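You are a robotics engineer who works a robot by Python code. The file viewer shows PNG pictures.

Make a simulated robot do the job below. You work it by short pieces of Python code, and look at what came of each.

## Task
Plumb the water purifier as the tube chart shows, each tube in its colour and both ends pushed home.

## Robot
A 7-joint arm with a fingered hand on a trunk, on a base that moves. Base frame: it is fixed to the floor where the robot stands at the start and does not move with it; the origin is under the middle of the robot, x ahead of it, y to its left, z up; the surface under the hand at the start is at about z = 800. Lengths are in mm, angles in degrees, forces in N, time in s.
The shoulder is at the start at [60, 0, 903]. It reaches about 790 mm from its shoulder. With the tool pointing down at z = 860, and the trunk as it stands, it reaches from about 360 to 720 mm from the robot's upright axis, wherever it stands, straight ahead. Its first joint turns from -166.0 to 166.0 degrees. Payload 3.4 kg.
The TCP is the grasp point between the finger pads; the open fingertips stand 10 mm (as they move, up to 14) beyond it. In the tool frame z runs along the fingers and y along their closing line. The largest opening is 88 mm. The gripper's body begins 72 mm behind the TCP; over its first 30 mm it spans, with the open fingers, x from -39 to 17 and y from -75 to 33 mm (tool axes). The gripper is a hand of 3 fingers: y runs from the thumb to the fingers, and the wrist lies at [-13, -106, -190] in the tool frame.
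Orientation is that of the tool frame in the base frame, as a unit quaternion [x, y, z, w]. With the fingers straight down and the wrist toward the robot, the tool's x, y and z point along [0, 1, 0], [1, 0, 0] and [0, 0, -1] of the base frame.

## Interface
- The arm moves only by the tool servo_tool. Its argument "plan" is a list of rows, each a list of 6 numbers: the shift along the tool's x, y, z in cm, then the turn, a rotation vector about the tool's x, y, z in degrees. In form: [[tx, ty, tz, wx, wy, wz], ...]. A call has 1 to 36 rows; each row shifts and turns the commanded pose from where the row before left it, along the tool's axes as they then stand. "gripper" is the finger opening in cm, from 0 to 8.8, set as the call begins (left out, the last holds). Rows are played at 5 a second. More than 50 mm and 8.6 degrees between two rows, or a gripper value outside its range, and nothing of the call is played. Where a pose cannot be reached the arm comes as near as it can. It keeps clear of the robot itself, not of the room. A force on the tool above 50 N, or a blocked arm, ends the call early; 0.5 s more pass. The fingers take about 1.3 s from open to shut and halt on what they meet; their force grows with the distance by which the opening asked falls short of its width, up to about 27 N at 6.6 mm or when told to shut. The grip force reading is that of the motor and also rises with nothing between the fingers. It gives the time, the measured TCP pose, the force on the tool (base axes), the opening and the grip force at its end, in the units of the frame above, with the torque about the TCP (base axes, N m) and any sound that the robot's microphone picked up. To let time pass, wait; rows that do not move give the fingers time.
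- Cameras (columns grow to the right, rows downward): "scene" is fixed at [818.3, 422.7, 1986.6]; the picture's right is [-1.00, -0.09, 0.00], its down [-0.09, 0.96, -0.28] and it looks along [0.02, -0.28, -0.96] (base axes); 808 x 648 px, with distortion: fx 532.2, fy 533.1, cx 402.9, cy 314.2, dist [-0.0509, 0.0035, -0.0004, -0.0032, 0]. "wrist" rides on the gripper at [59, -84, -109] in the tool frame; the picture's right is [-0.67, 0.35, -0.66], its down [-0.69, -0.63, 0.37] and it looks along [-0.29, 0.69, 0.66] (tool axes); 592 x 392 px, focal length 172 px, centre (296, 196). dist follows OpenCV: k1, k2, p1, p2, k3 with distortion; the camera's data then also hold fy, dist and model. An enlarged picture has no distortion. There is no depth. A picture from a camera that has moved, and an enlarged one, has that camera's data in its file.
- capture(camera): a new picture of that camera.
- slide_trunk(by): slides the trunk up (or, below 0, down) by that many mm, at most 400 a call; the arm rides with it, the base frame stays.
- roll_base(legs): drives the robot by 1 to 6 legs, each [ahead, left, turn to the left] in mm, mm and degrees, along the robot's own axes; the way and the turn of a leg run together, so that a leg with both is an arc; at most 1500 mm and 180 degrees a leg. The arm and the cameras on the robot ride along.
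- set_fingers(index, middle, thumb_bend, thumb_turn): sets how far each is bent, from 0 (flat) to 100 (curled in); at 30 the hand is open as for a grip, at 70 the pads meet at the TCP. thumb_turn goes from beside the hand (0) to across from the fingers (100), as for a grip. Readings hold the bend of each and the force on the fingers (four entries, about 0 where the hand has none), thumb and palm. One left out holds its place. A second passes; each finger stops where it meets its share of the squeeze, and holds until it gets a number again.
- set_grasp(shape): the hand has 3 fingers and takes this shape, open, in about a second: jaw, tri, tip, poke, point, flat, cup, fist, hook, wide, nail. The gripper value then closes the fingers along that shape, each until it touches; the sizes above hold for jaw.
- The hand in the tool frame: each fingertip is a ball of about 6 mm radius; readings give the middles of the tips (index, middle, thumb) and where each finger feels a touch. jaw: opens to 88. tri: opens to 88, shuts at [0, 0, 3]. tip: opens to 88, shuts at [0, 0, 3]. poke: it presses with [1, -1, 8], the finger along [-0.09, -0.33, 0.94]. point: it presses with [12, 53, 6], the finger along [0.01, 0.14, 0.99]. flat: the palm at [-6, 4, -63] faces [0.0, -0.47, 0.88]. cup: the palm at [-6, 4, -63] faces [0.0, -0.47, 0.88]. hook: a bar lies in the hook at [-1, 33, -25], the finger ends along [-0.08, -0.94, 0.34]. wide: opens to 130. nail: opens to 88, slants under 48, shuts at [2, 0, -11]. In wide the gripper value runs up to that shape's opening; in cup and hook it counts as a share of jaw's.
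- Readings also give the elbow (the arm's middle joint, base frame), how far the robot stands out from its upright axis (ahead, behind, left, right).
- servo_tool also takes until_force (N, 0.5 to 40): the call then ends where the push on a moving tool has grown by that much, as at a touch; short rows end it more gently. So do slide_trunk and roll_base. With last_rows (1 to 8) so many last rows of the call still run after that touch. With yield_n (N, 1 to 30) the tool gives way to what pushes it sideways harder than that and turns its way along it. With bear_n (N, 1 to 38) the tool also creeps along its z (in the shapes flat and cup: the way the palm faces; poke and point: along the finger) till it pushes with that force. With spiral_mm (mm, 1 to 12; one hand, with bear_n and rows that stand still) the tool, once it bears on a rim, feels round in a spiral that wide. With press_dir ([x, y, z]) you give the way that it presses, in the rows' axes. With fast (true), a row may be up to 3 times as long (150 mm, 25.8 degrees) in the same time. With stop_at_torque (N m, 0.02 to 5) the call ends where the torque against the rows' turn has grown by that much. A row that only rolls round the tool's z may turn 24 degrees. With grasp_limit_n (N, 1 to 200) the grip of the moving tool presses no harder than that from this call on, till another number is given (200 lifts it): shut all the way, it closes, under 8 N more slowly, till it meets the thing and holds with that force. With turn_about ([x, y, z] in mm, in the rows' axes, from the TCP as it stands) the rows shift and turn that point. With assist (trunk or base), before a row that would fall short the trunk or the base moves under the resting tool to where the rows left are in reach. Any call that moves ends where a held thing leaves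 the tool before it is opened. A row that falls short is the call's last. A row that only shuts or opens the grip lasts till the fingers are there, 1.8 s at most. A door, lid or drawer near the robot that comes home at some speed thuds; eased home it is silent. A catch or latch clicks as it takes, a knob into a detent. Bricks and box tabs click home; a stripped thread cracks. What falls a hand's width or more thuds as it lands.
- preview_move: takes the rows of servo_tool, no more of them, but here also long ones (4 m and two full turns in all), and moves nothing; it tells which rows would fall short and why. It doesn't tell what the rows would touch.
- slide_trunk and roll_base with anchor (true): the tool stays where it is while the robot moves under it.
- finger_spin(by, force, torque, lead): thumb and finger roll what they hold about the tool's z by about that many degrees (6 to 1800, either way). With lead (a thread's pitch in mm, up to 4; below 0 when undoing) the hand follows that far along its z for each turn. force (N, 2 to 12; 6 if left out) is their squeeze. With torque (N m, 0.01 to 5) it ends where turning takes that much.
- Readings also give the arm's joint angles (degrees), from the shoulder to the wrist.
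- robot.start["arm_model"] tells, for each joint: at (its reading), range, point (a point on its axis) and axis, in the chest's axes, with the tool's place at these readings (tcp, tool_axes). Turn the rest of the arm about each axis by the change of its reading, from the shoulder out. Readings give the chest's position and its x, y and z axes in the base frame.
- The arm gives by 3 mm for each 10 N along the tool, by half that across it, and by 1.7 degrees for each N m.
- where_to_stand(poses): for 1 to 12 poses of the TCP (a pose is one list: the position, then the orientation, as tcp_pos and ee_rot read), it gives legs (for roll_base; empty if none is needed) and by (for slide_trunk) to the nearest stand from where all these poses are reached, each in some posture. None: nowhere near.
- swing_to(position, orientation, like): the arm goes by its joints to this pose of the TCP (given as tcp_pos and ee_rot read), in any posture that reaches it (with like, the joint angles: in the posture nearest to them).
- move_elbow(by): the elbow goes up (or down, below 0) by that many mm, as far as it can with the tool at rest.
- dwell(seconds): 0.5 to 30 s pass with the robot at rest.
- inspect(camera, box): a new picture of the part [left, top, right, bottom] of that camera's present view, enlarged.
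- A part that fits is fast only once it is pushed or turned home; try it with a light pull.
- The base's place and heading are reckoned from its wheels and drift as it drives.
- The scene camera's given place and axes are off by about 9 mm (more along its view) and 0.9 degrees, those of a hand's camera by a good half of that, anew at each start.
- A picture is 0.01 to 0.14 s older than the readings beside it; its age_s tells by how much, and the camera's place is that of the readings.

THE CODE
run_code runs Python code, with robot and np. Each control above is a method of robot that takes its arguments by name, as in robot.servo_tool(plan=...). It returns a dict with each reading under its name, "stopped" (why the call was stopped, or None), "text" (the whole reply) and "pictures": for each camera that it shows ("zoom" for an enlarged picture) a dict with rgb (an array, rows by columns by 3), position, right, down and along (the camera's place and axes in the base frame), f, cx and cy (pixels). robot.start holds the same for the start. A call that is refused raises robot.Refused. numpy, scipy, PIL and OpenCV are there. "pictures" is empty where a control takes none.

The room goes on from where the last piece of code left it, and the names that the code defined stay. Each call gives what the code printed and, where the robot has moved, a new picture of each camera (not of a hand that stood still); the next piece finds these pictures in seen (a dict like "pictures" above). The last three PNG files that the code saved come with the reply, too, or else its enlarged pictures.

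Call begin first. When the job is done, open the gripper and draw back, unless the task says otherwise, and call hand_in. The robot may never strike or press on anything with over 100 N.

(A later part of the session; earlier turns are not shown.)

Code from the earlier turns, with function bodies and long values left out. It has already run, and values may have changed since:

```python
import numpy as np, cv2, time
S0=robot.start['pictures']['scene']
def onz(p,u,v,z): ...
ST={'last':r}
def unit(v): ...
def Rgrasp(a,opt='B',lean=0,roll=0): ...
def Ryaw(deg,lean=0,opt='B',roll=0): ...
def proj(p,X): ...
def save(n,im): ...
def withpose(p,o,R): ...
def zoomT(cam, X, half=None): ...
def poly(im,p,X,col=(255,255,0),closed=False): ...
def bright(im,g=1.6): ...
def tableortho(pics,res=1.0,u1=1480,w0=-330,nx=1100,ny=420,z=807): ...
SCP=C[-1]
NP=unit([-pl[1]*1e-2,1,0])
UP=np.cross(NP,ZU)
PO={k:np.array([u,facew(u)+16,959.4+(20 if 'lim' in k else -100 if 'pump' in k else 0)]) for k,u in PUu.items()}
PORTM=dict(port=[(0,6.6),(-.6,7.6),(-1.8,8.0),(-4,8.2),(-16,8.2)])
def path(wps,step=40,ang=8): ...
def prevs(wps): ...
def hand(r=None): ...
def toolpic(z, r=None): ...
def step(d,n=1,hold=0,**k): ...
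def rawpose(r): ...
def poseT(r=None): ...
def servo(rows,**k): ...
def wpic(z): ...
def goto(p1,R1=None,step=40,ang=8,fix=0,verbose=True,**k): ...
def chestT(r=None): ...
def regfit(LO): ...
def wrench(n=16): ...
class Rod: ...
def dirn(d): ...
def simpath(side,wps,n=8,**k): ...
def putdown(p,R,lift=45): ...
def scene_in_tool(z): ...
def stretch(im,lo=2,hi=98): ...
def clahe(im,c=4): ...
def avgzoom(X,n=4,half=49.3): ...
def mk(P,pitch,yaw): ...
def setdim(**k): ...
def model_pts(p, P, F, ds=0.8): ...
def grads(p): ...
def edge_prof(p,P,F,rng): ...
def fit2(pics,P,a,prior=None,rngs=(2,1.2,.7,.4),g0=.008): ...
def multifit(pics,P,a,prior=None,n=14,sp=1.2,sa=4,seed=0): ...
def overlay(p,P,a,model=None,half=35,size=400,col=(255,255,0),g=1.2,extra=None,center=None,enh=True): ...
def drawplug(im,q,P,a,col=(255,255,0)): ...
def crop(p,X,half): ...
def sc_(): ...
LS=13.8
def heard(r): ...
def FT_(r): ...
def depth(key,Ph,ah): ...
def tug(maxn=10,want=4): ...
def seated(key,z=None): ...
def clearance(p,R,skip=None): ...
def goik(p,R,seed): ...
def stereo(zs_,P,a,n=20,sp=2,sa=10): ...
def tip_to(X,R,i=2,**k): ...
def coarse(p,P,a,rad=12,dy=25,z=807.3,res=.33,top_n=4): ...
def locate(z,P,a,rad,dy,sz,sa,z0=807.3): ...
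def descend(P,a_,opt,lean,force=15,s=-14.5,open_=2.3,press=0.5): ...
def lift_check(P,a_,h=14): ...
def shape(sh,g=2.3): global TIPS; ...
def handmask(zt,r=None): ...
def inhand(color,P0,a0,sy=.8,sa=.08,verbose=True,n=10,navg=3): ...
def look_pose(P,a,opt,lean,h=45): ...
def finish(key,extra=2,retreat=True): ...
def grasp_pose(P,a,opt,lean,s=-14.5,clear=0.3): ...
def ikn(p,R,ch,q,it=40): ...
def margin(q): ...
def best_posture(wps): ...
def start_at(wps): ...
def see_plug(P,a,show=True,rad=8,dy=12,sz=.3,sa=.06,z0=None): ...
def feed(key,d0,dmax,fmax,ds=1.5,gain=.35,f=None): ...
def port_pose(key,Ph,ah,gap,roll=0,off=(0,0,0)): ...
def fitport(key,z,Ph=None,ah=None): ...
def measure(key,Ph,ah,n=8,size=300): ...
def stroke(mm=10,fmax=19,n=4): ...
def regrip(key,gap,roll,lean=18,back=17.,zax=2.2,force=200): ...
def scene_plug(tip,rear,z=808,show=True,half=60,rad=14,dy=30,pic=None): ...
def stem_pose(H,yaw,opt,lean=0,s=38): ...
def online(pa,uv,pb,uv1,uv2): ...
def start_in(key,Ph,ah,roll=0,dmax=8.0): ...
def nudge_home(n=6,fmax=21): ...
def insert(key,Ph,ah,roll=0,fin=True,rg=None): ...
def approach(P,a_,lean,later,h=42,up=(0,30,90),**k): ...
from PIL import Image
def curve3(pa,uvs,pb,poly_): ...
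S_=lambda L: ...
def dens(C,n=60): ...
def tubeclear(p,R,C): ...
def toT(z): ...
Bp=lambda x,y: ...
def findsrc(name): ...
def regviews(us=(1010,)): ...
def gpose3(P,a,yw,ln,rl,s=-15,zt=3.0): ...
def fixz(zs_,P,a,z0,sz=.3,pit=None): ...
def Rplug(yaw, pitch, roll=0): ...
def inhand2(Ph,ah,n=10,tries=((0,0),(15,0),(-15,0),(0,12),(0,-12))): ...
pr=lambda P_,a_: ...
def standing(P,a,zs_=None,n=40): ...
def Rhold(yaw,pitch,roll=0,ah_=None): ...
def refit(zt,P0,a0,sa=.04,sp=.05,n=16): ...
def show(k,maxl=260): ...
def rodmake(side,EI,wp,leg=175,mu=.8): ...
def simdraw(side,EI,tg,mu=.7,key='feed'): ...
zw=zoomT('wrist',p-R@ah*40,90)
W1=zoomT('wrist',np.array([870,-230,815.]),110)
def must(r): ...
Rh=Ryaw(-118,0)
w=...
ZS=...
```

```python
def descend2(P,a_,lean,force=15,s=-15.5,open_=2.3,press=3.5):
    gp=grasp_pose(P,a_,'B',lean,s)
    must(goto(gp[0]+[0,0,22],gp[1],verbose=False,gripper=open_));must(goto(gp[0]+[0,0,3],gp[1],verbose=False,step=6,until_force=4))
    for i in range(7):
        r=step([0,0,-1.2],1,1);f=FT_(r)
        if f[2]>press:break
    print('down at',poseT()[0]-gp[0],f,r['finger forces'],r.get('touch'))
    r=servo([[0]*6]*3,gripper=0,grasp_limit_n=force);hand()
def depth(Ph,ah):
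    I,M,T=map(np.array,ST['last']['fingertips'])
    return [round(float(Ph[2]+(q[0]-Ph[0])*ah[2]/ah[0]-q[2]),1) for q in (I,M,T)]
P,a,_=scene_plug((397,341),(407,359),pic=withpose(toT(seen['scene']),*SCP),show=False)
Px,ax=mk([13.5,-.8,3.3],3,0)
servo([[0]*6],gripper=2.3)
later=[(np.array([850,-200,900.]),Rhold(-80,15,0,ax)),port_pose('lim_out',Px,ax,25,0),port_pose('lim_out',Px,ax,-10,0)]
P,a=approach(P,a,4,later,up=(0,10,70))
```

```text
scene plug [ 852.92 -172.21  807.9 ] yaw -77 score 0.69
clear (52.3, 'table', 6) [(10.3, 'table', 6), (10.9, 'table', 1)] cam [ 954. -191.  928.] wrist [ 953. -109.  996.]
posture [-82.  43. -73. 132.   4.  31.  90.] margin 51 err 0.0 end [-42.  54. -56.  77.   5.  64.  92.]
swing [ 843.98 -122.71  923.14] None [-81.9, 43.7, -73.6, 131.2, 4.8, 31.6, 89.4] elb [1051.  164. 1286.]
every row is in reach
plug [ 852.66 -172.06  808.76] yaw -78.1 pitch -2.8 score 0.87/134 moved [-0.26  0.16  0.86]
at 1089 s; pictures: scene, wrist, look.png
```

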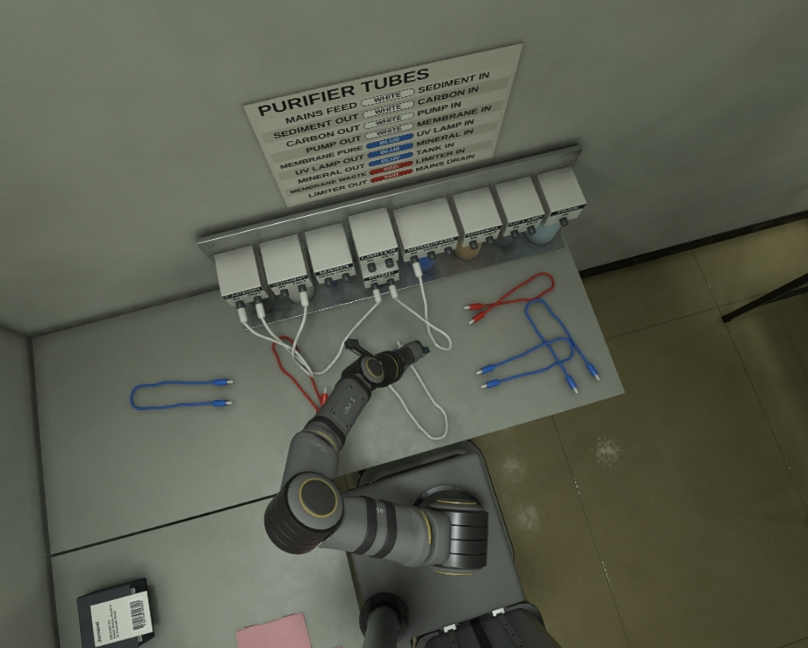

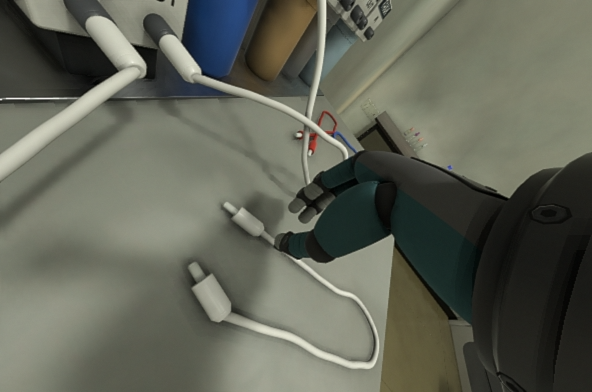

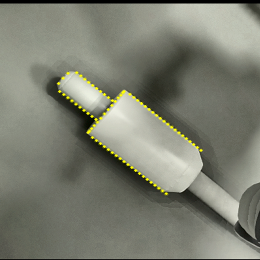

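```python
descend2(P,a,4)
p0,R0=poseT();Ph,ah=R0.T@(P-p0),R0.T@unit([a[0],a[1],0])
must(goto(p0+[0,0,14],R0,step=5,verbose=False))
p,R=poseT();z,c=avgzoom(p+R@[12,0,4],2);zt=handmask(toolpic(z));Ph,ah=refit(zt,Ph,ah,sa=.06,sp=.08,n=10);print(depth(Ph,ah));hand()
save('ih',overlay(zt,Ph,ah,half=24,size=300)[0])
```

```text
down at [-0.67  0.63 -1.21] [1.29 0.91 4.6 ] [0.0, 0.0, 0.0, 0.1, 3.9, 0.1] [None, None, [0.6, -20.2, 8.6]]
w 10.6 ff 15.3 [8.9, 4.6, 0.0, 0.0, 18.4, 0.1] tips [[4.7, 9.6, 3.3], [-8.6, 9.9, 3.8], [-0.4, -12.4, 2.5]] touch [[4.9, 6.1, 1.7], [-8.4, 6.6, 1.9], [1.2, -8.9, 4.1]] F [1.91 0.23 4.4 ] stop None []
refit P [15.48 -1.6   3.39] pitch 3.2 yaw 0.3 tip [29.26 -1.53  4.16] y0 -1.3 score 0.88
[-0.5, -1.7, 0.0]
w 10.5 ff 14.9 [9.1, 4.7, 0.0, 0.0, 13.9, 0.0] tips [[3.7, 9.6, 3.2], [-8.6, 9.9, 3.8], [-0.4, -12.4, 2.5]] touch [[3.9, 5.1, 0.9], [-9.0, 6.5, 2.6], [0.3, -9.4, 3.0]] F [ 0.73  0.79 -0.4 ] stop None []
at 1097 s; pictures: scene, wrist, ih.png
```

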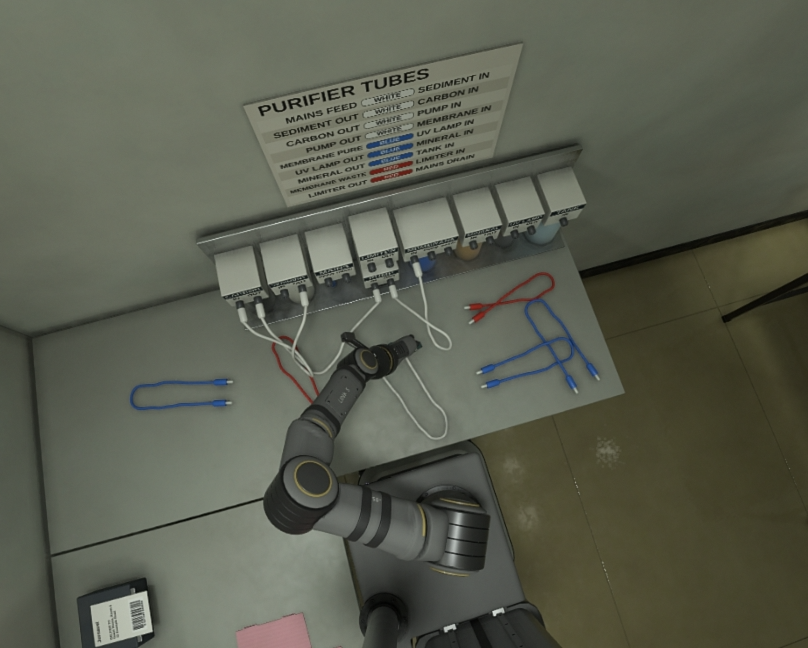

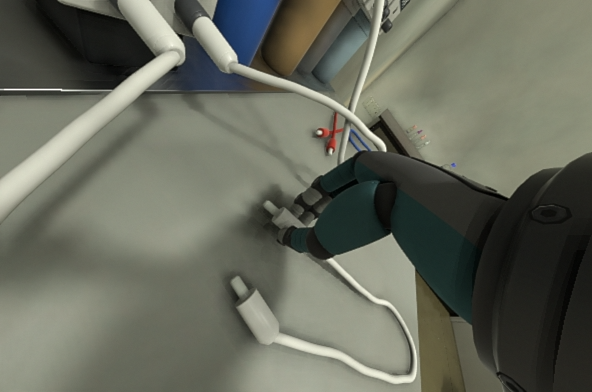

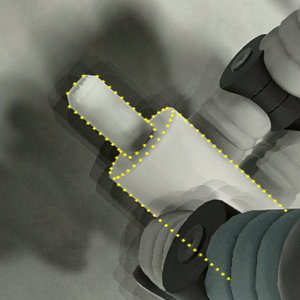

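```python
key='lim_out';roll=0
pp=port_pose(key,Ph,ah,10,roll)
w=[(np.array([845,-175,890.]),Rhold(-84,14)),(np.array([838,-215,970.]),Rhold(-90,10)),(pp[0]+NP*12+[0,0,3],pp[1]),pp]
r=must(servo(path(w,22,6)));must(goto(*pp,verbose=False))
def measure2(key,Ph,ah,size=400):
    p,R=poseT();z,c=avgzoom(p+R@(Ph+ah*10),2);zt=handmask(toolpic(dict(z)))
    Ph,ah=refit(zt,Ph,ah,sa=.06,sp=.09,n=10)
    Pp,q=fitport(key,z,Ph,ah);p,R=poseT();err=p+R@(Ph+LS*ah)-Pp
    print('port',Pp-PO[key],q,'| tip-port u %.1f gap %.1f z %.1f'%(err@UP,err@NP,err[2]),'axis',R@ah,'depth',depth(Ph,ah));ST['pq']=q
    return Ph,ah,overlay(z,Pp,NP,PORTM,half=30,size=size,col=(0,255,255),center=Pp+NP*9,extra=lambda im,q:(poly(im,q,[Pp,Pp+NP*30],(0,255,0)),drawplug(im,q,p+R@Ph,R@ah)))[0]
Ph,ah,im=measure2(key,Ph,ah);save('a',im);hand();print(clearance(*port_pose(key,Ph,ah,-10,roll),skip=key))
```

```text
refit P [14.97 -0.3   3.7 ] pitch -0.5 yaw 1.1 tip [28.76 -0.04  3.59] y0 -1.3 score 0.77
port [-0.1  -0.47  0.02] (42, 49) | tip-port u -2.0 gap 10.0 z 1.5 axis [-0.03 -1.    0.06] depth [0.6, 0.1, 1.3]
w 10.3 ff 15.0 [9.3, 4.2, 0.0, 0.0, 13.6, 0.1] tips [[3.7, 9.6, 3.2], [-8.6, 9.9, 3.8], [-0.4, -12.4, 2.5]] touch [[4.2, 5.6, 2.2], [-9.1, 6.3, 3.5], [-0.1, -8.8, 3.8]] F [-0.82  0.1  -0.5 ] stop None []
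[(15.2, 'block815', 4), (15.2, 'lim_in', 6), (18.5, 'block684', 2)]
at 1102 s; pictures: scene, wrist, a.png
```

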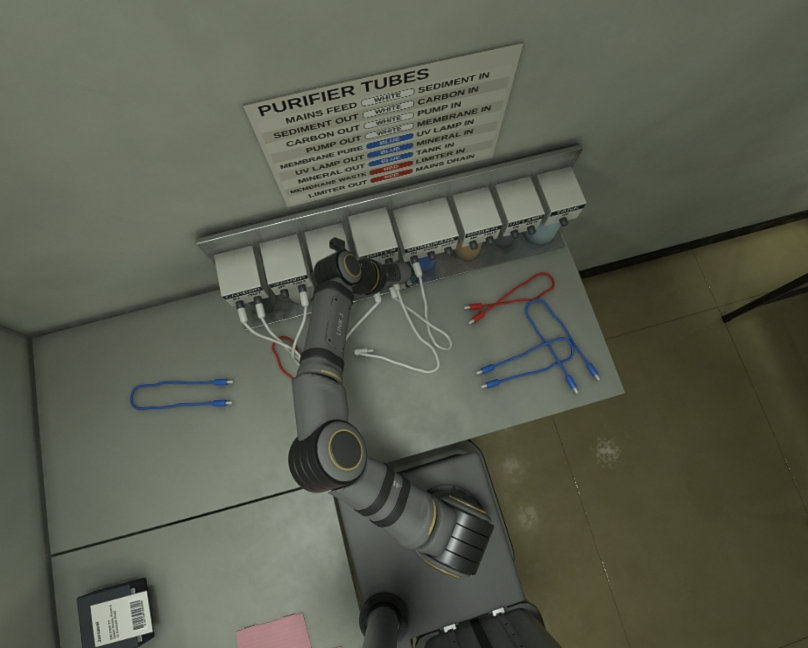

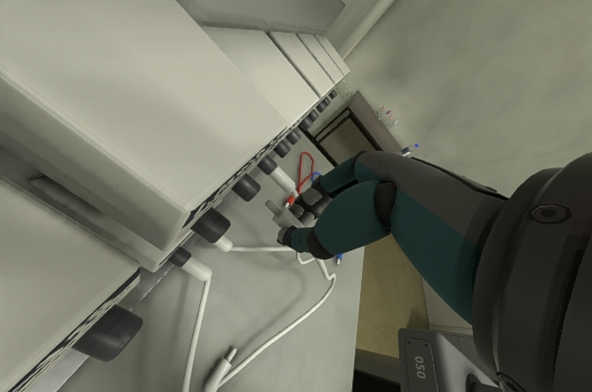

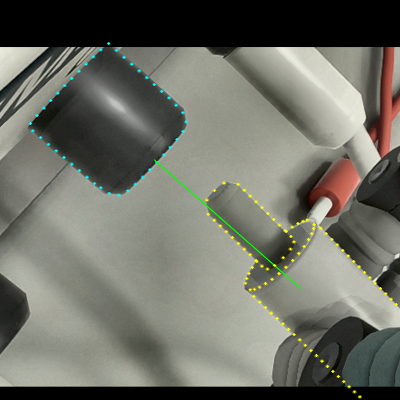

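```python
must(goto(*port_pose(key,Ph,ah,2,roll),step=4,ang=2,verbose=False,fix=1))
d,snap,f=feed(key,-2,10,6.3,ds=2.0);hand()
z=avgzoom(PO[key]+NP*8,1)[0];p,R=poseT()
save('a',overlay(z,p+R@Ph,R@ah,half=27,size=400,center=PO[key]+NP*9)[0])
```

```text
0.0:0(0,0) 2.0:-0(-0,-0) 4.0:1(-0,-1) 6.0:3(-0,-1) 8.0:4(-1,-1) 10.0:4(-1,-1) lat [-0.29 -0.46]
w 10.0 ff 14.9 [10.1, 4.6, 0.0, 0.1, 13.4, 0.0] tips [[4.5, 10.0, 3.1], [-8.8, 10.4, 3.1], [-0.2, -11.9, 1.3]] touch [[4.3, 6.7, 2.7], [-9.3, 6.7, 3.1], [0.1, -8.6, 2.9]] F [-0.83  3.96 -2.1 ] stop None []
at 1114 s; pictures: scene, wrist, a.png
```

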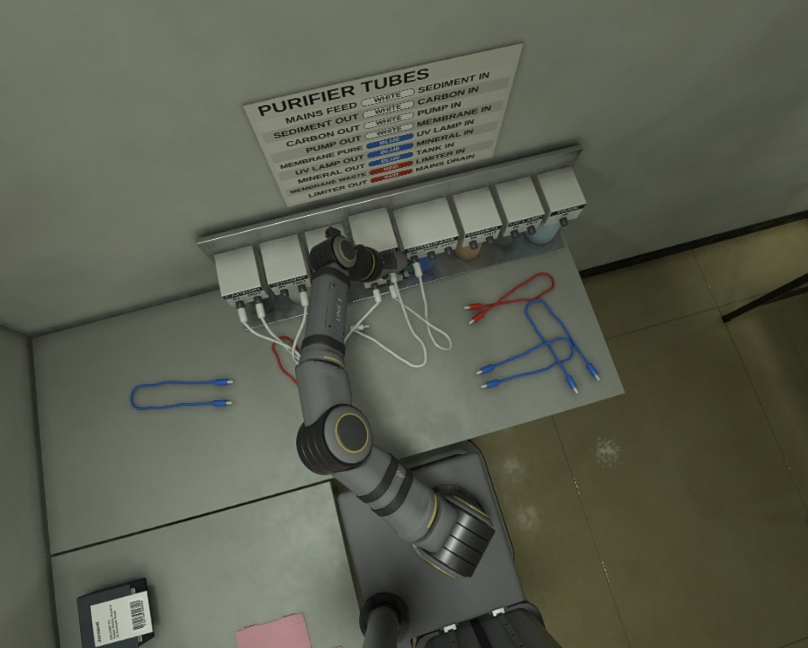

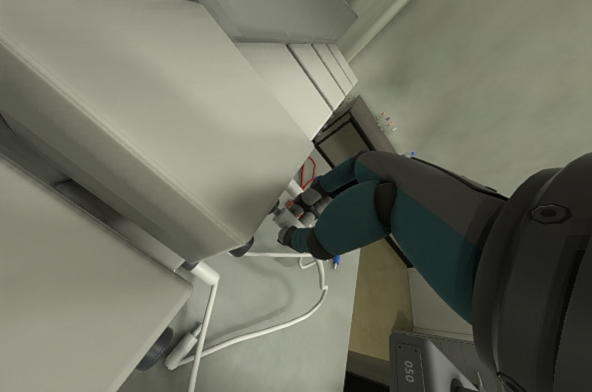

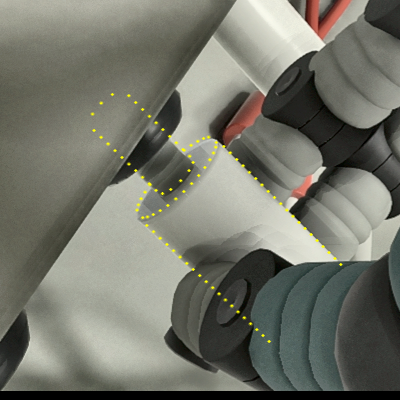

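```python
r=step(-NP*1.5+[0,0,-.5],1,2);print(FT_(r),heard(r));r=step(NP*1.5,1,0)
def release():
    servo([[0]*6]*2,gripper=2.2);p,R=poseT();up=unit(-R[:,2]+NP*.2)
    must(goto(p+up*28,R,step=8,verbose=False));must(goto(p+up*28+NP*70+[0,0,25],R,step=20,verbose=False))
release()
must(goto([915,-150,985],Ryaw(-75,12),step=30,verbose=False))
must(goto([935,-170,900],Ryaw(-62,22),step=30,verbose=False,fix=1))
W1=zoomT('wrist',np.array([930,-210,815.]),90);Image.fromarray(bright(W1['rgb'],1.2)).resize((1184,784)).save('w1.png')
ZS=zoomT('scene',[900,-190,820],80);save('a',tableortho([ZS],u1=1120,nx=420,w0=-330,ny=320,res=.5))
```

```text
[-1.25  5.72 -1.23] []
at 1125 s; pictures: scene, wrist, w1.png, a.png
```

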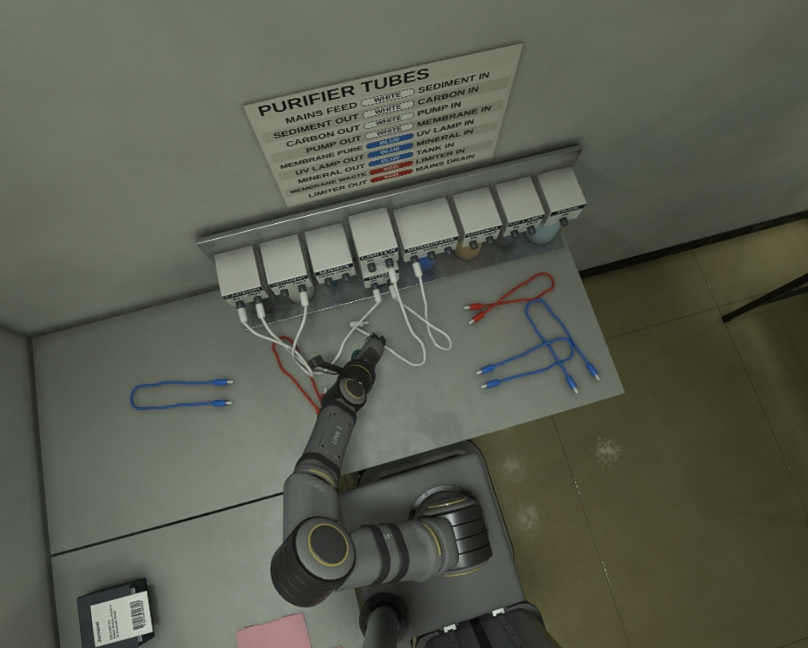

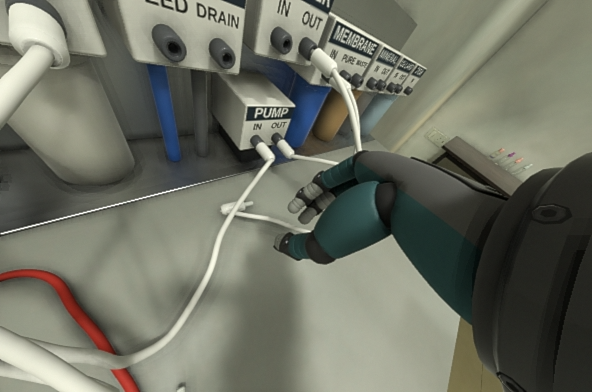

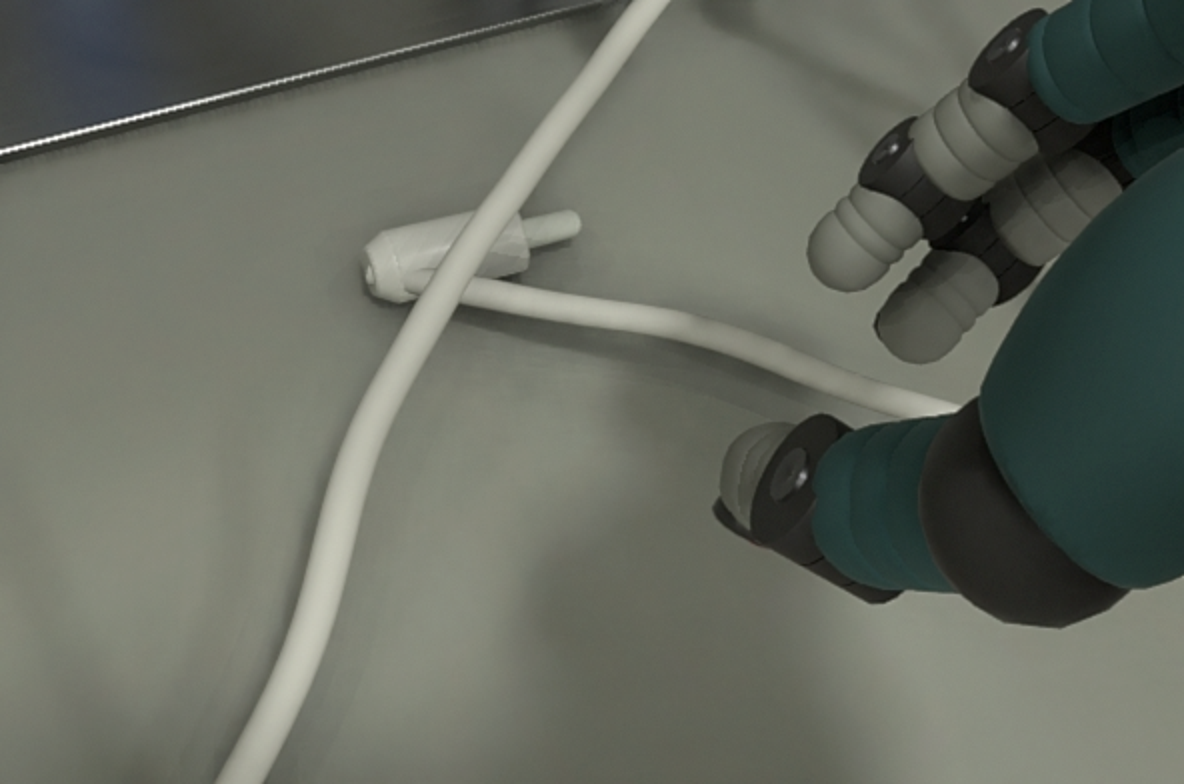

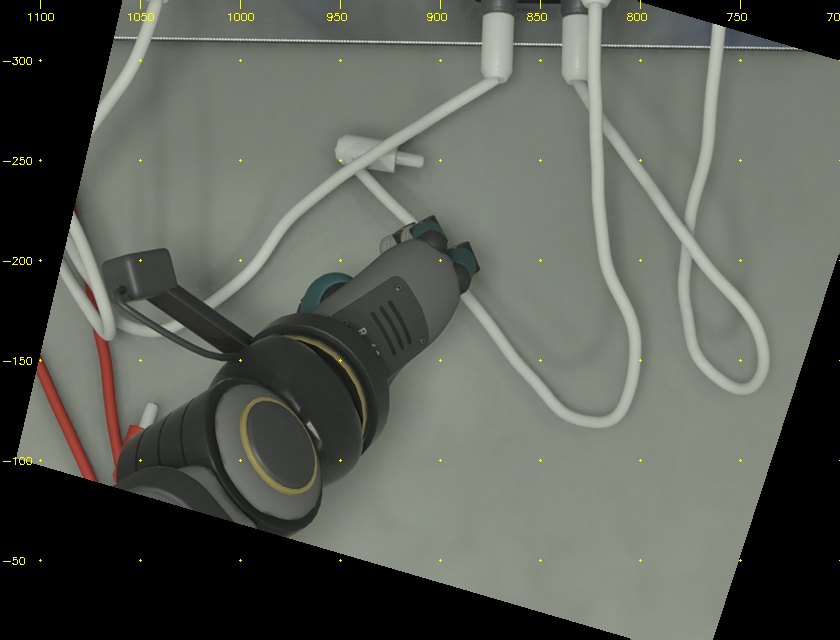

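```python
c=withpose(toT(S0),*SCP)
def sray(u,w_):  # ortho (z=807) point -> pixel of ZS
    return proj(ZS,np.array([u,w_,807.]))[0]
LEG=curve3(W1,[(470/2,293/2),(570/2,310/2),(680/2,323/2),(790/2,362/2),(900/2,397/2)],ZS,[sray(*q) for q in ((948,-252),(930,-235),(912,-218),(888,-184),(868,-157),(845,-128))]);print(LEG.round(1))
H=np.array([950,-254,808.]);print([round(np.linalg.norm(q-H)) for q in LEG])
D=dens(LEG,100);i=np.argmin(np.abs(np.linalg.norm(D-H,axis=1)-66));G=D[i];t_=unit(D[max(i-12,0)]-D[min(i+12,99)]);print(G,t_)
shape('tip',2.0)
R=Rgrasp(unit([t_[0],t_[1],0]),'B',14);pg=G-R@[0,0,2.0];print(clearance(pg,R),prevs([(pg+[0,0,30],R),(pg,R),(pg+[10,70,0],R)]))
must(goto(pg+[-5,8,40],R,verbose=False));must(goto(pg+[0,0,16],R,verbose=False,step=10,fix=1))
z=zoomT('wrist',G,60);uv=proj(z,dens(LEG,12))[0];im=bright(z['rgb'],1.2).copy()
for q in uv:cv2.circle(im,(int(q[0]),int(q[1])),2,(255,0,0),-1)
save('a',im)
```

```text
[[ 938.  -241.6  810.8]
 [ 924.4 -227.5  814.9]
 [ 910.7 -211.5  823.5]
 [ 898.3 -192.4  827.8]
 [ 886.  -174.   832.9]]
[17, 37, 60, 83, 105]
[ 907.43 -206.5   824.66] [ 0.55 -0.8  -0.23]
[(24.2, 'table', 1), (26.4, 'table', 6), (27.6, 'table', 0)] every row is in reach
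at 1131 s; pictures: scene, wrist, a.png
```

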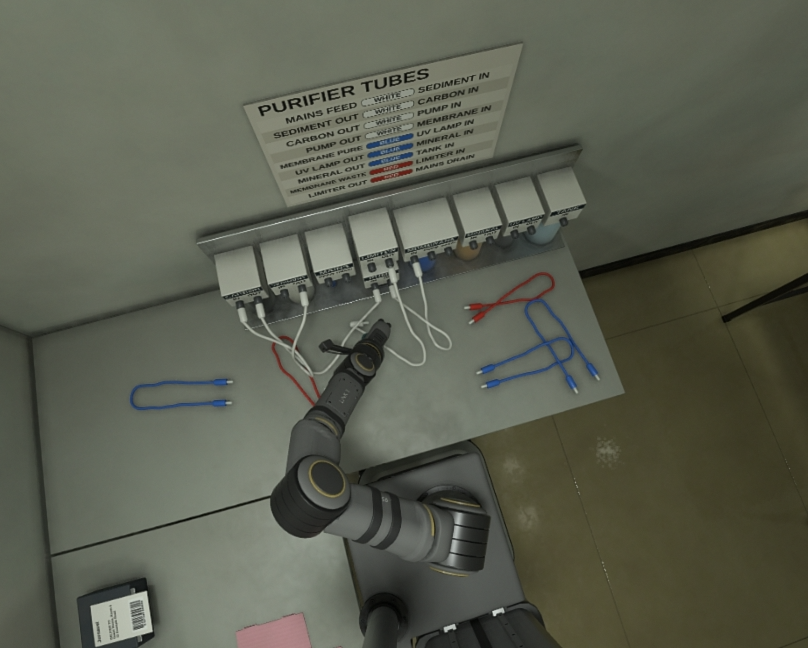

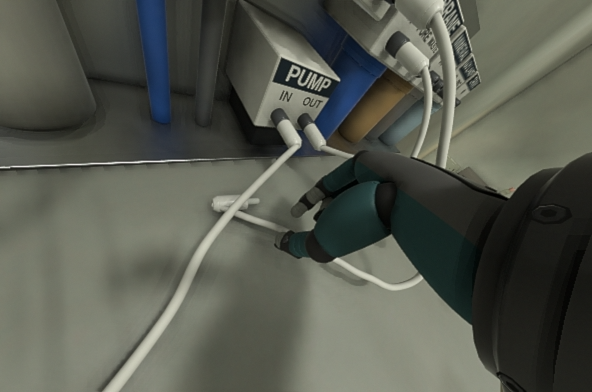

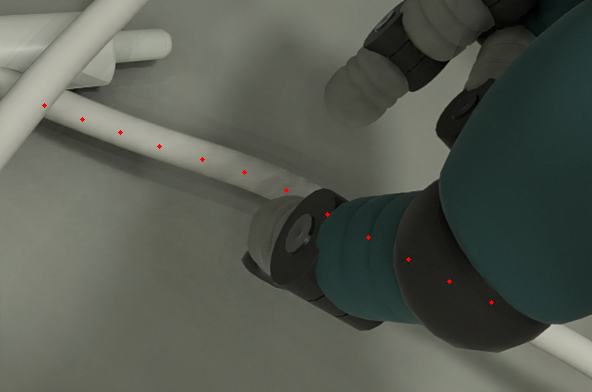

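```python
must(goto(pg,R,step=4,verbose=False,fix=1));r=servo([[0]*6]*3,gripper=0,grasp_limit_n=6);hand()
def peek(X,half=90):return bright(zoomT('wrist',X,half)['rgb'],1.25)
ims=[]
must(goto(pg+[-5,45,-2],R,step=6,verbose=False));ims.append(peek(pg+[35,0,-15]));hand()
must(goto(pg+[-12,85,-4],R,step=6,verbose=False));ims.append(peek(pg+[25,35,-15]));hand()
save('a',np.hstack(ims))
```

```text
w 0.0 ff 6.0 [0.0, 0.0, 0.1, 0.1, 0.0, 0.0] tips [[1.0, 6.3, 4.4], [-7.7, -3.3, -43.9], [-0.7, -9.5, 3.7]] touch None F [ 0.24 -0.2   0.4 ] stop None []
w 0.0 ff 6.0 [0.0, 0.0, 0.1, 0.0, 0.0, 0.1] tips [[1.0, 6.3, 4.4], [-7.8, -2.6, -48.7], [-0.7, -9.5, 3.7]] touch None F [ 0.42 -0.59 -0.7 ] stop None []
w 0.0 ff 6.3 [0.0, 0.1, 0.0, 0.0, 0.2, 0.0] tips [[1.0, 6.3, 4.4], [-7.8, -2.6, -48.7], [-0.7, -9.5, 3.7]] touch None F [ 0.26  0.11 -0.4 ] stop None []
at 1139 s; pictures: scene, wrist, a.png
```

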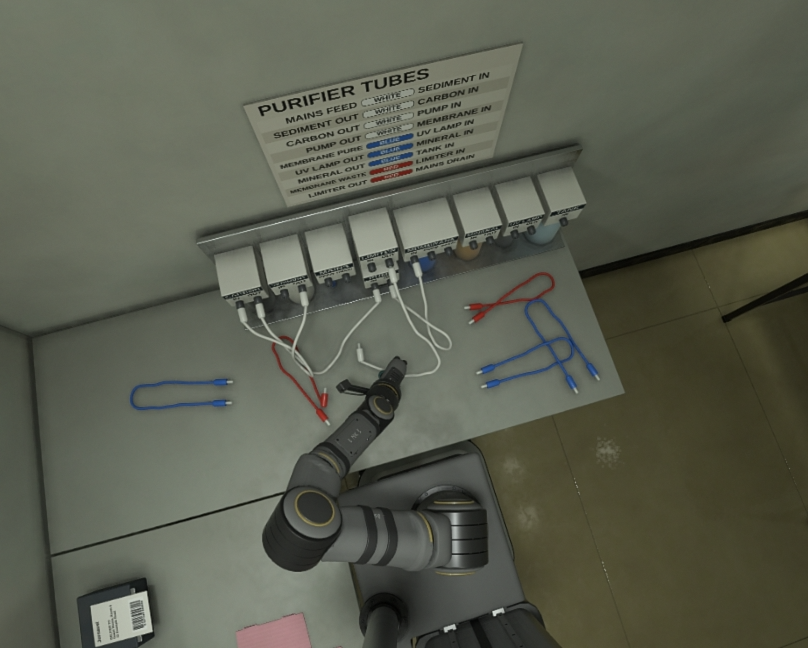

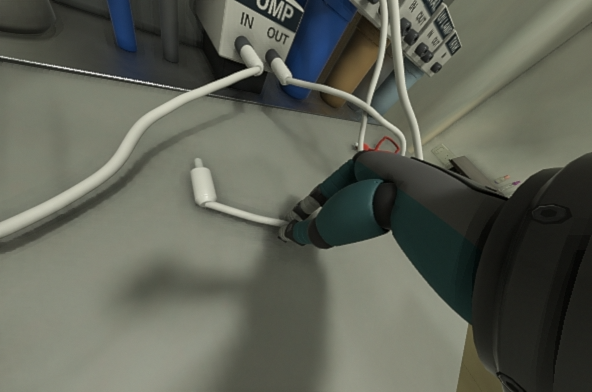

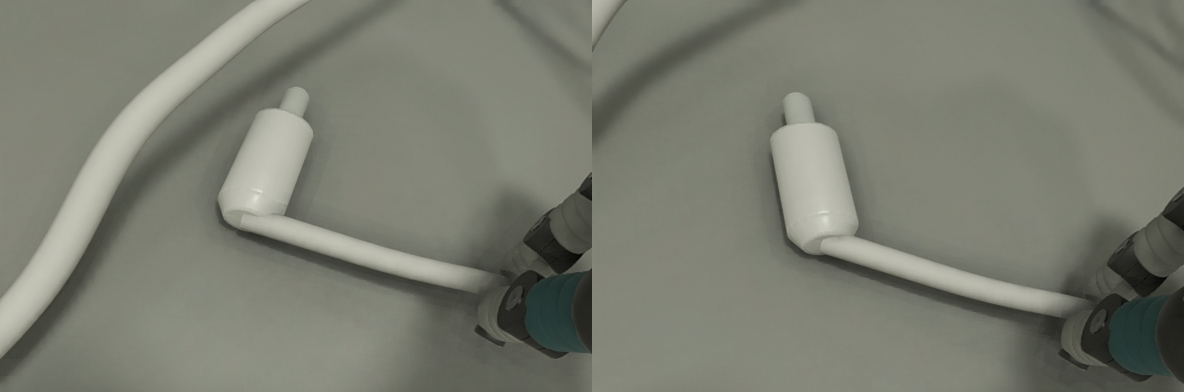

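```python
p,R=poseT();print(p)
must(goto([p[0],p[1],812.5],R,step=4,verbose=False))
must(goto([p[0]-5,p[1]+45,812.5],R,step=6,verbose=False));hand()
p,R=poseT();zw=zoomT('wrist',p+[50,-40,-5],90)
save('a',bright(zw['rgb'],1.25));ZS=zoomT('scene',[900,-130,820],80);Image.fromarray(tableortho([ZS],u1=1120,nx=420,w0=-300,ny=320,res=.6)).save('s1.png')
```

```text
[ 895.27 -122.04  822.19]
Traceback (most recent call last):
  File "code170", line 3, in <module>
    must(goto([p[0]-5,p[1]+45,812.5],R,step=6,verbose=False));hand()
    ~~~~^^^^^^^^^^^^^^^^^^^^^^^^^^^^^^^^^^^^^^^^^^^^^^^^^^^^^
  File "code162", line 4, in must
    if m:raise RuntimeError(m[0])
         ^^^^^^^^^^^^^^^^^^^^^^^^
RuntimeError: out of reach, approached as far as the arm can: row 8 (row 8: joint 4 at its end (1 is at the shoulder); short by 6.0 mm and 0.0 degrees)
at 1146 s; pictures: scene, wrist
```

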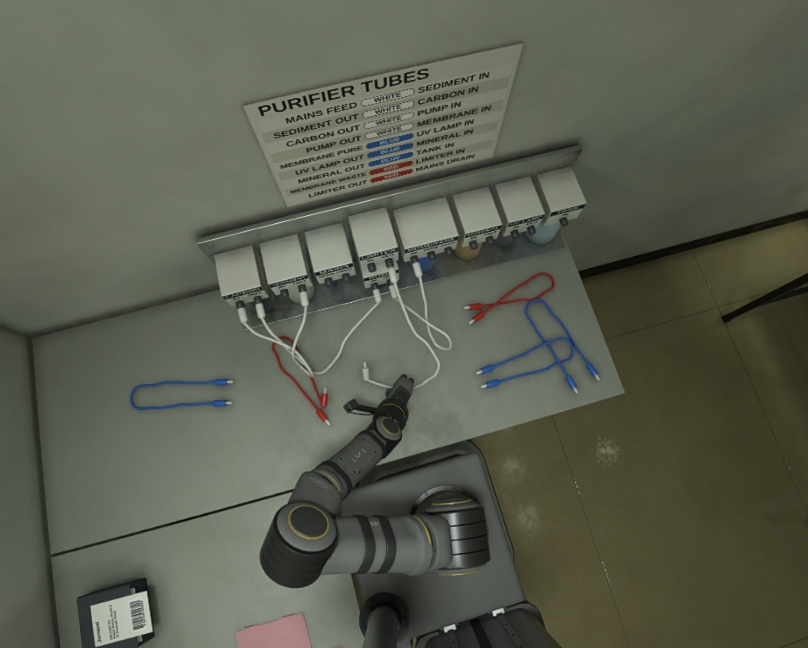

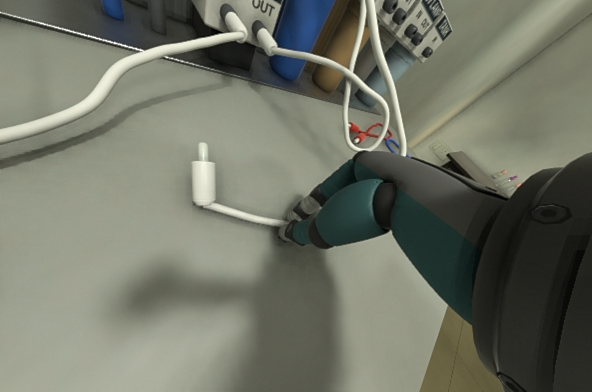

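```python
p,R=poseT();c=wpic(robot.capture(camera='wrist')['pictures']['wrist'])
T_=onz(c,203,145,808);Q=onz(c,204,205,808);a=unit(T_-Q);P=(T_+Q)/2+a*8.5
P,a,z=see_plug(P,a,show=False);print('neck',P-31*a,p)
servo([[0]*6]*4,gripper=2.3);hand()
P,a,z=see_plug(P,a,show=False,rad=12,dy=25);print('neck',P-31*a)
save('a',peek(p+[35,-30,-5]))
```

```text
plug [ 940.55 -148.97  808.25] yaw -105.5 pitch -4.9 score 0.42/123 moved [0.61 4.21 0.25]
neck [ 948.8 -119.2  810.9] [891.26 -81.36 811.86]
w 19.1 ff 1.1 [0.1, 0.1, 0.0, 0.0, 0.0, 0.0] tips [[-0.3, 15.5, 2.5], [-7.4, -2.2, -45.5], [0.0, -10.6, 2.0]] touch None F [ 0.01 -1.08 -0.1 ] stop None []
plug [ 932.52 -148.93  808.01] yaw -86.7 pitch -0.2 score 0.07/131 moved [-8.03  0.04 -0.24]
neck [ 930.73 -117.98  808.11]
at 1156 s; pictures: scene, wrist, a.png
```

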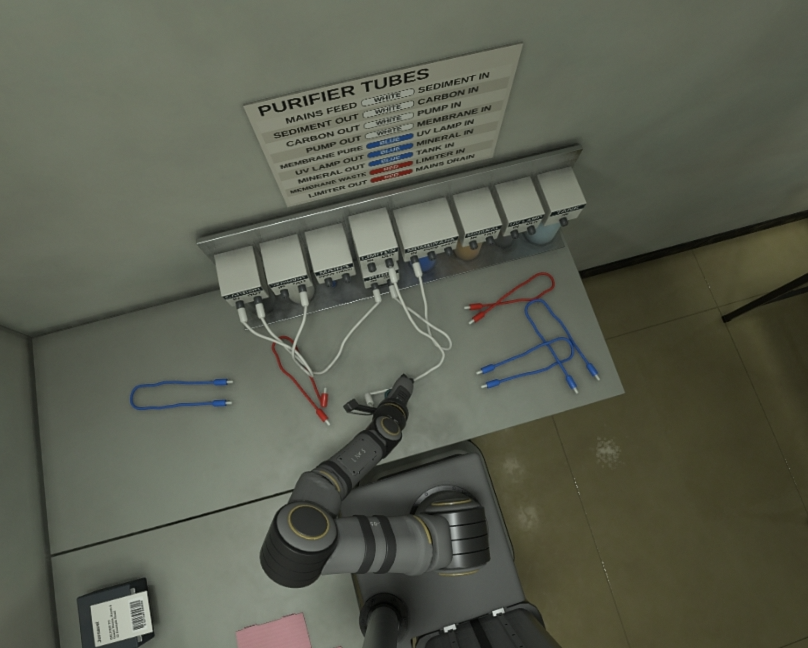

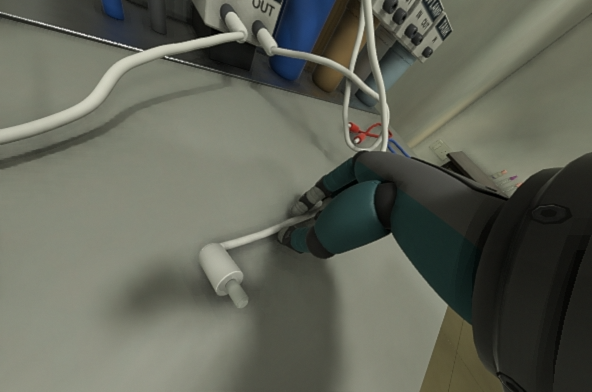

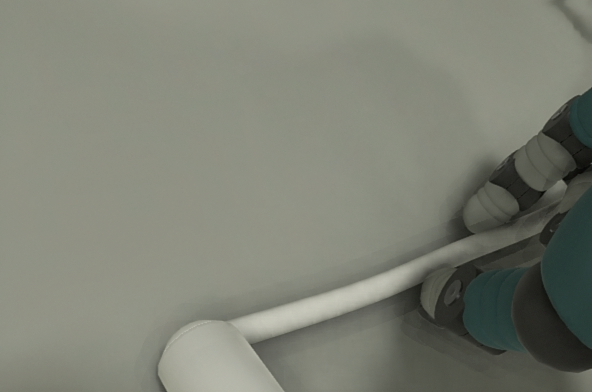

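```python
p,R=poseT();ims=[]
for d in (20,40):
    must(goto(p+[3,-d,0],R,step=4,verbose=False));servo([[0]*6]*3)
    ims.append(bright(robot.capture(camera='wrist')['pictures']['wrist']['rgb'],1.2))
save('a',np.hstack(ims))
```

```text
at 1165 s; pictures: scene, wrist, a.png
```

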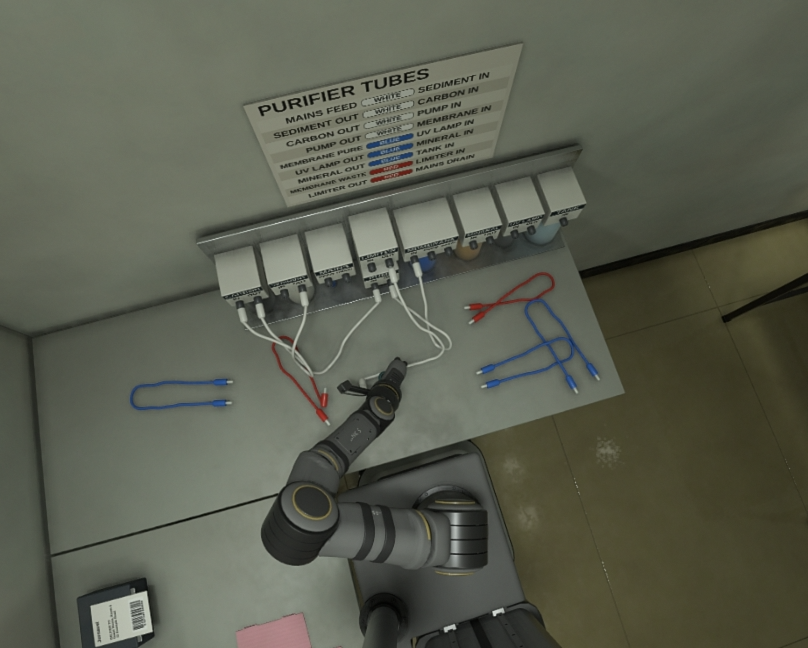

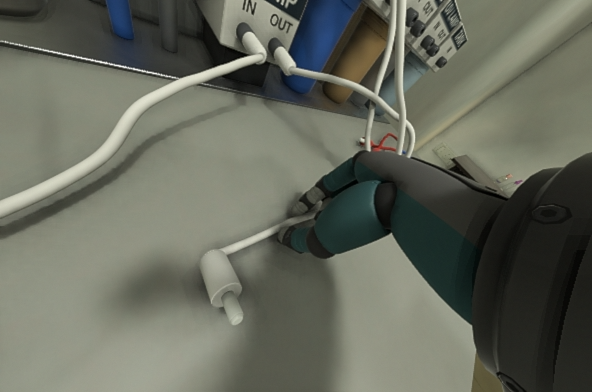

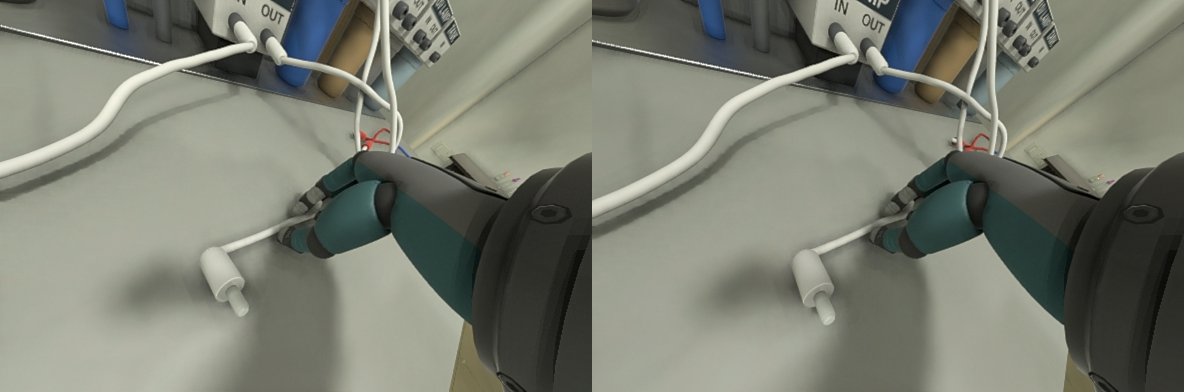

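```python
ims=[]
for g in (3.3,4.8):
    servo([[0]*6]*4,gripper=g);ims.append(bright(robot.capture(camera='wrist')['pictures']['wrist']['rgb'],1.2))
save('a',np.hstack(ims));hand()
```

```text
w 49.3 ff 0.0 [0.0, 0.0, 0.0, 0.0, 0.6, 0.0] tips [[0.5, 30.0, 3.3], [-7.2, -3.0, -39.9], [0.1, -31.3, 3.3]] touch [None, None, [-4.8, -33.0, 9.0]] F [0.68 0.92 0.  ] stop None []
at 1168 s; pictures: scene, wrist, a.png
```

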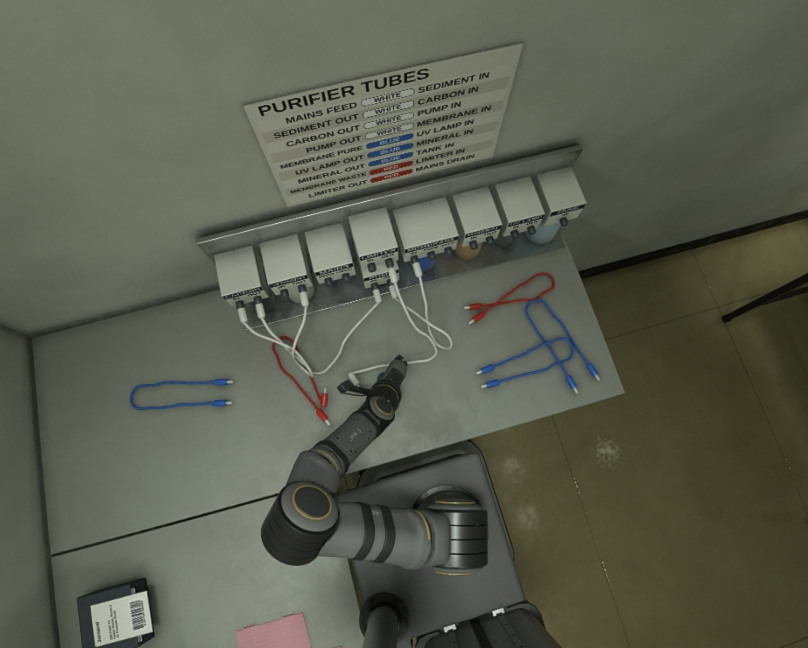

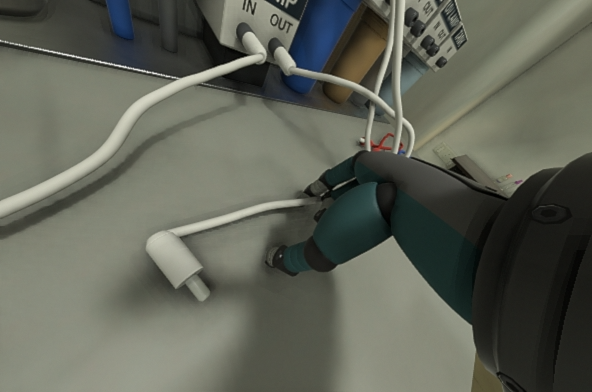

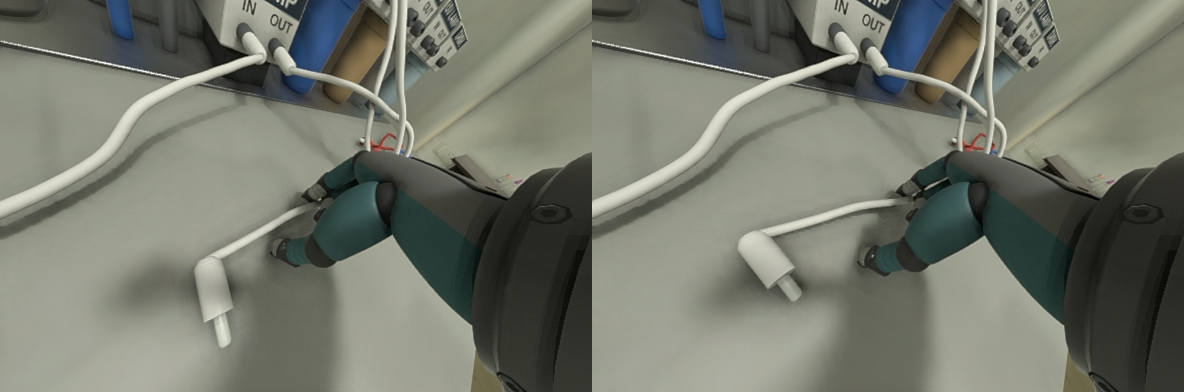

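```python
p,R=poseT();ims=[]
must(goto(p+[0,-14,1],R,step=3,verbose=False));servo([[0]*6]*3);ims.append(bright(robot.capture(camera='wrist')['pictures']['wrist']['rgb'],1.2))
must(goto(p+[0,-24,1],R,step=3,verbose=False));servo([[0]*6]*3);ims.append(bright(robot.capture(camera='wrist')['pictures']['wrist']['rgb'],1.2))
save('a',np.hstack(ims));hand()
```

```text
w 48.7 ff 0.2 [0.1, 0.0, 0.1, 0.1, 0.0, 0.0] tips [[0.5, 30.0, 3.3], [-6.7, -3.3, -39.2], [-0.1, -29.5, 3.6]] touch None F [0.13 0.06 0.4 ] stop None []
at 1172 s; pictures: scene, wrist, a.png
```

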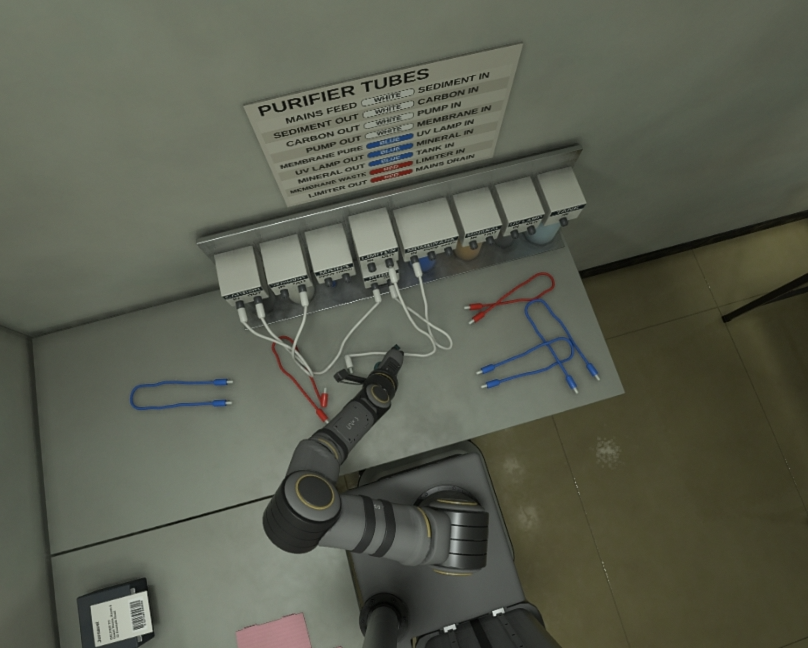

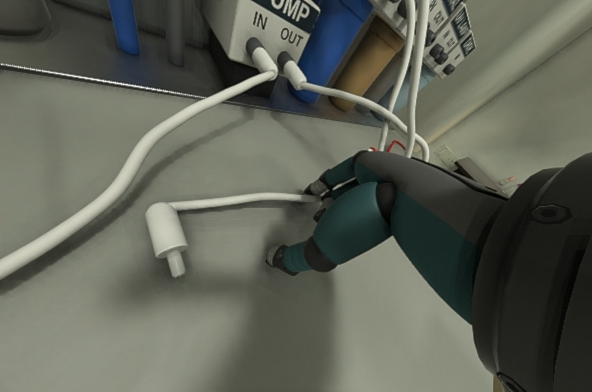

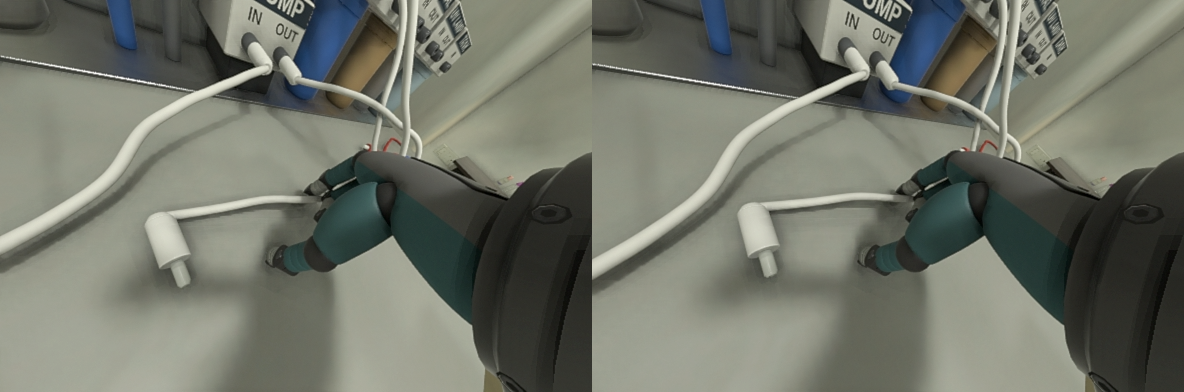

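```python
p,R=poseT();I0=p+R@[0.5,30,3.3];print(I0)
def at_index(I,R,g):  # TCP for index centre at I (xy), opening g mm
    p=np.array([I[0],I[1],0.])-R@[0,g/2+5.5,3];p[2]=812.3;return p
R1=Ryaw(-30,14);must(goto(at_index(I0+[8,8,0],R1,34),R1,step=4,ang=4,verbose=False,gripper=3.4))
R1=Ryaw(-6,14);must(goto(at_index(I0+[25,15,0],R1,22),R1,step=4,ang=4,verbose=False,gripper=2.2))
ims=[bright(robot.capture(camera='wrist')['pictures']['wrist']['rgb'],1.2)]
must(goto(at_index(I0+[70,22,0],R1,22),R1,step=5,verbose=False));servo([[0]*6]*2)
ims.append(bright(robot.capture(camera='wrist')['pictures']['wrist']['rgb'],1.2));save('a',np.hstack(ims));hand();print(poseT()[0])
```

```text
[ 871.67 -163.6   809.32]
w 24.3 ff 0.0 [0.0, 0.1, 0.0, 0.1, 0.0, 0.1] tips [[-0.4, 16.6, 3.3], [-7.7, -2.7, -39.5], [0.2, -17.5, 2.0]] touch None F [-0.34  0.24  0.7 ] stop None []
[ 943.16 -125.97  812.67]
at 1179 s; pictures: scene, wrist, a.png
```

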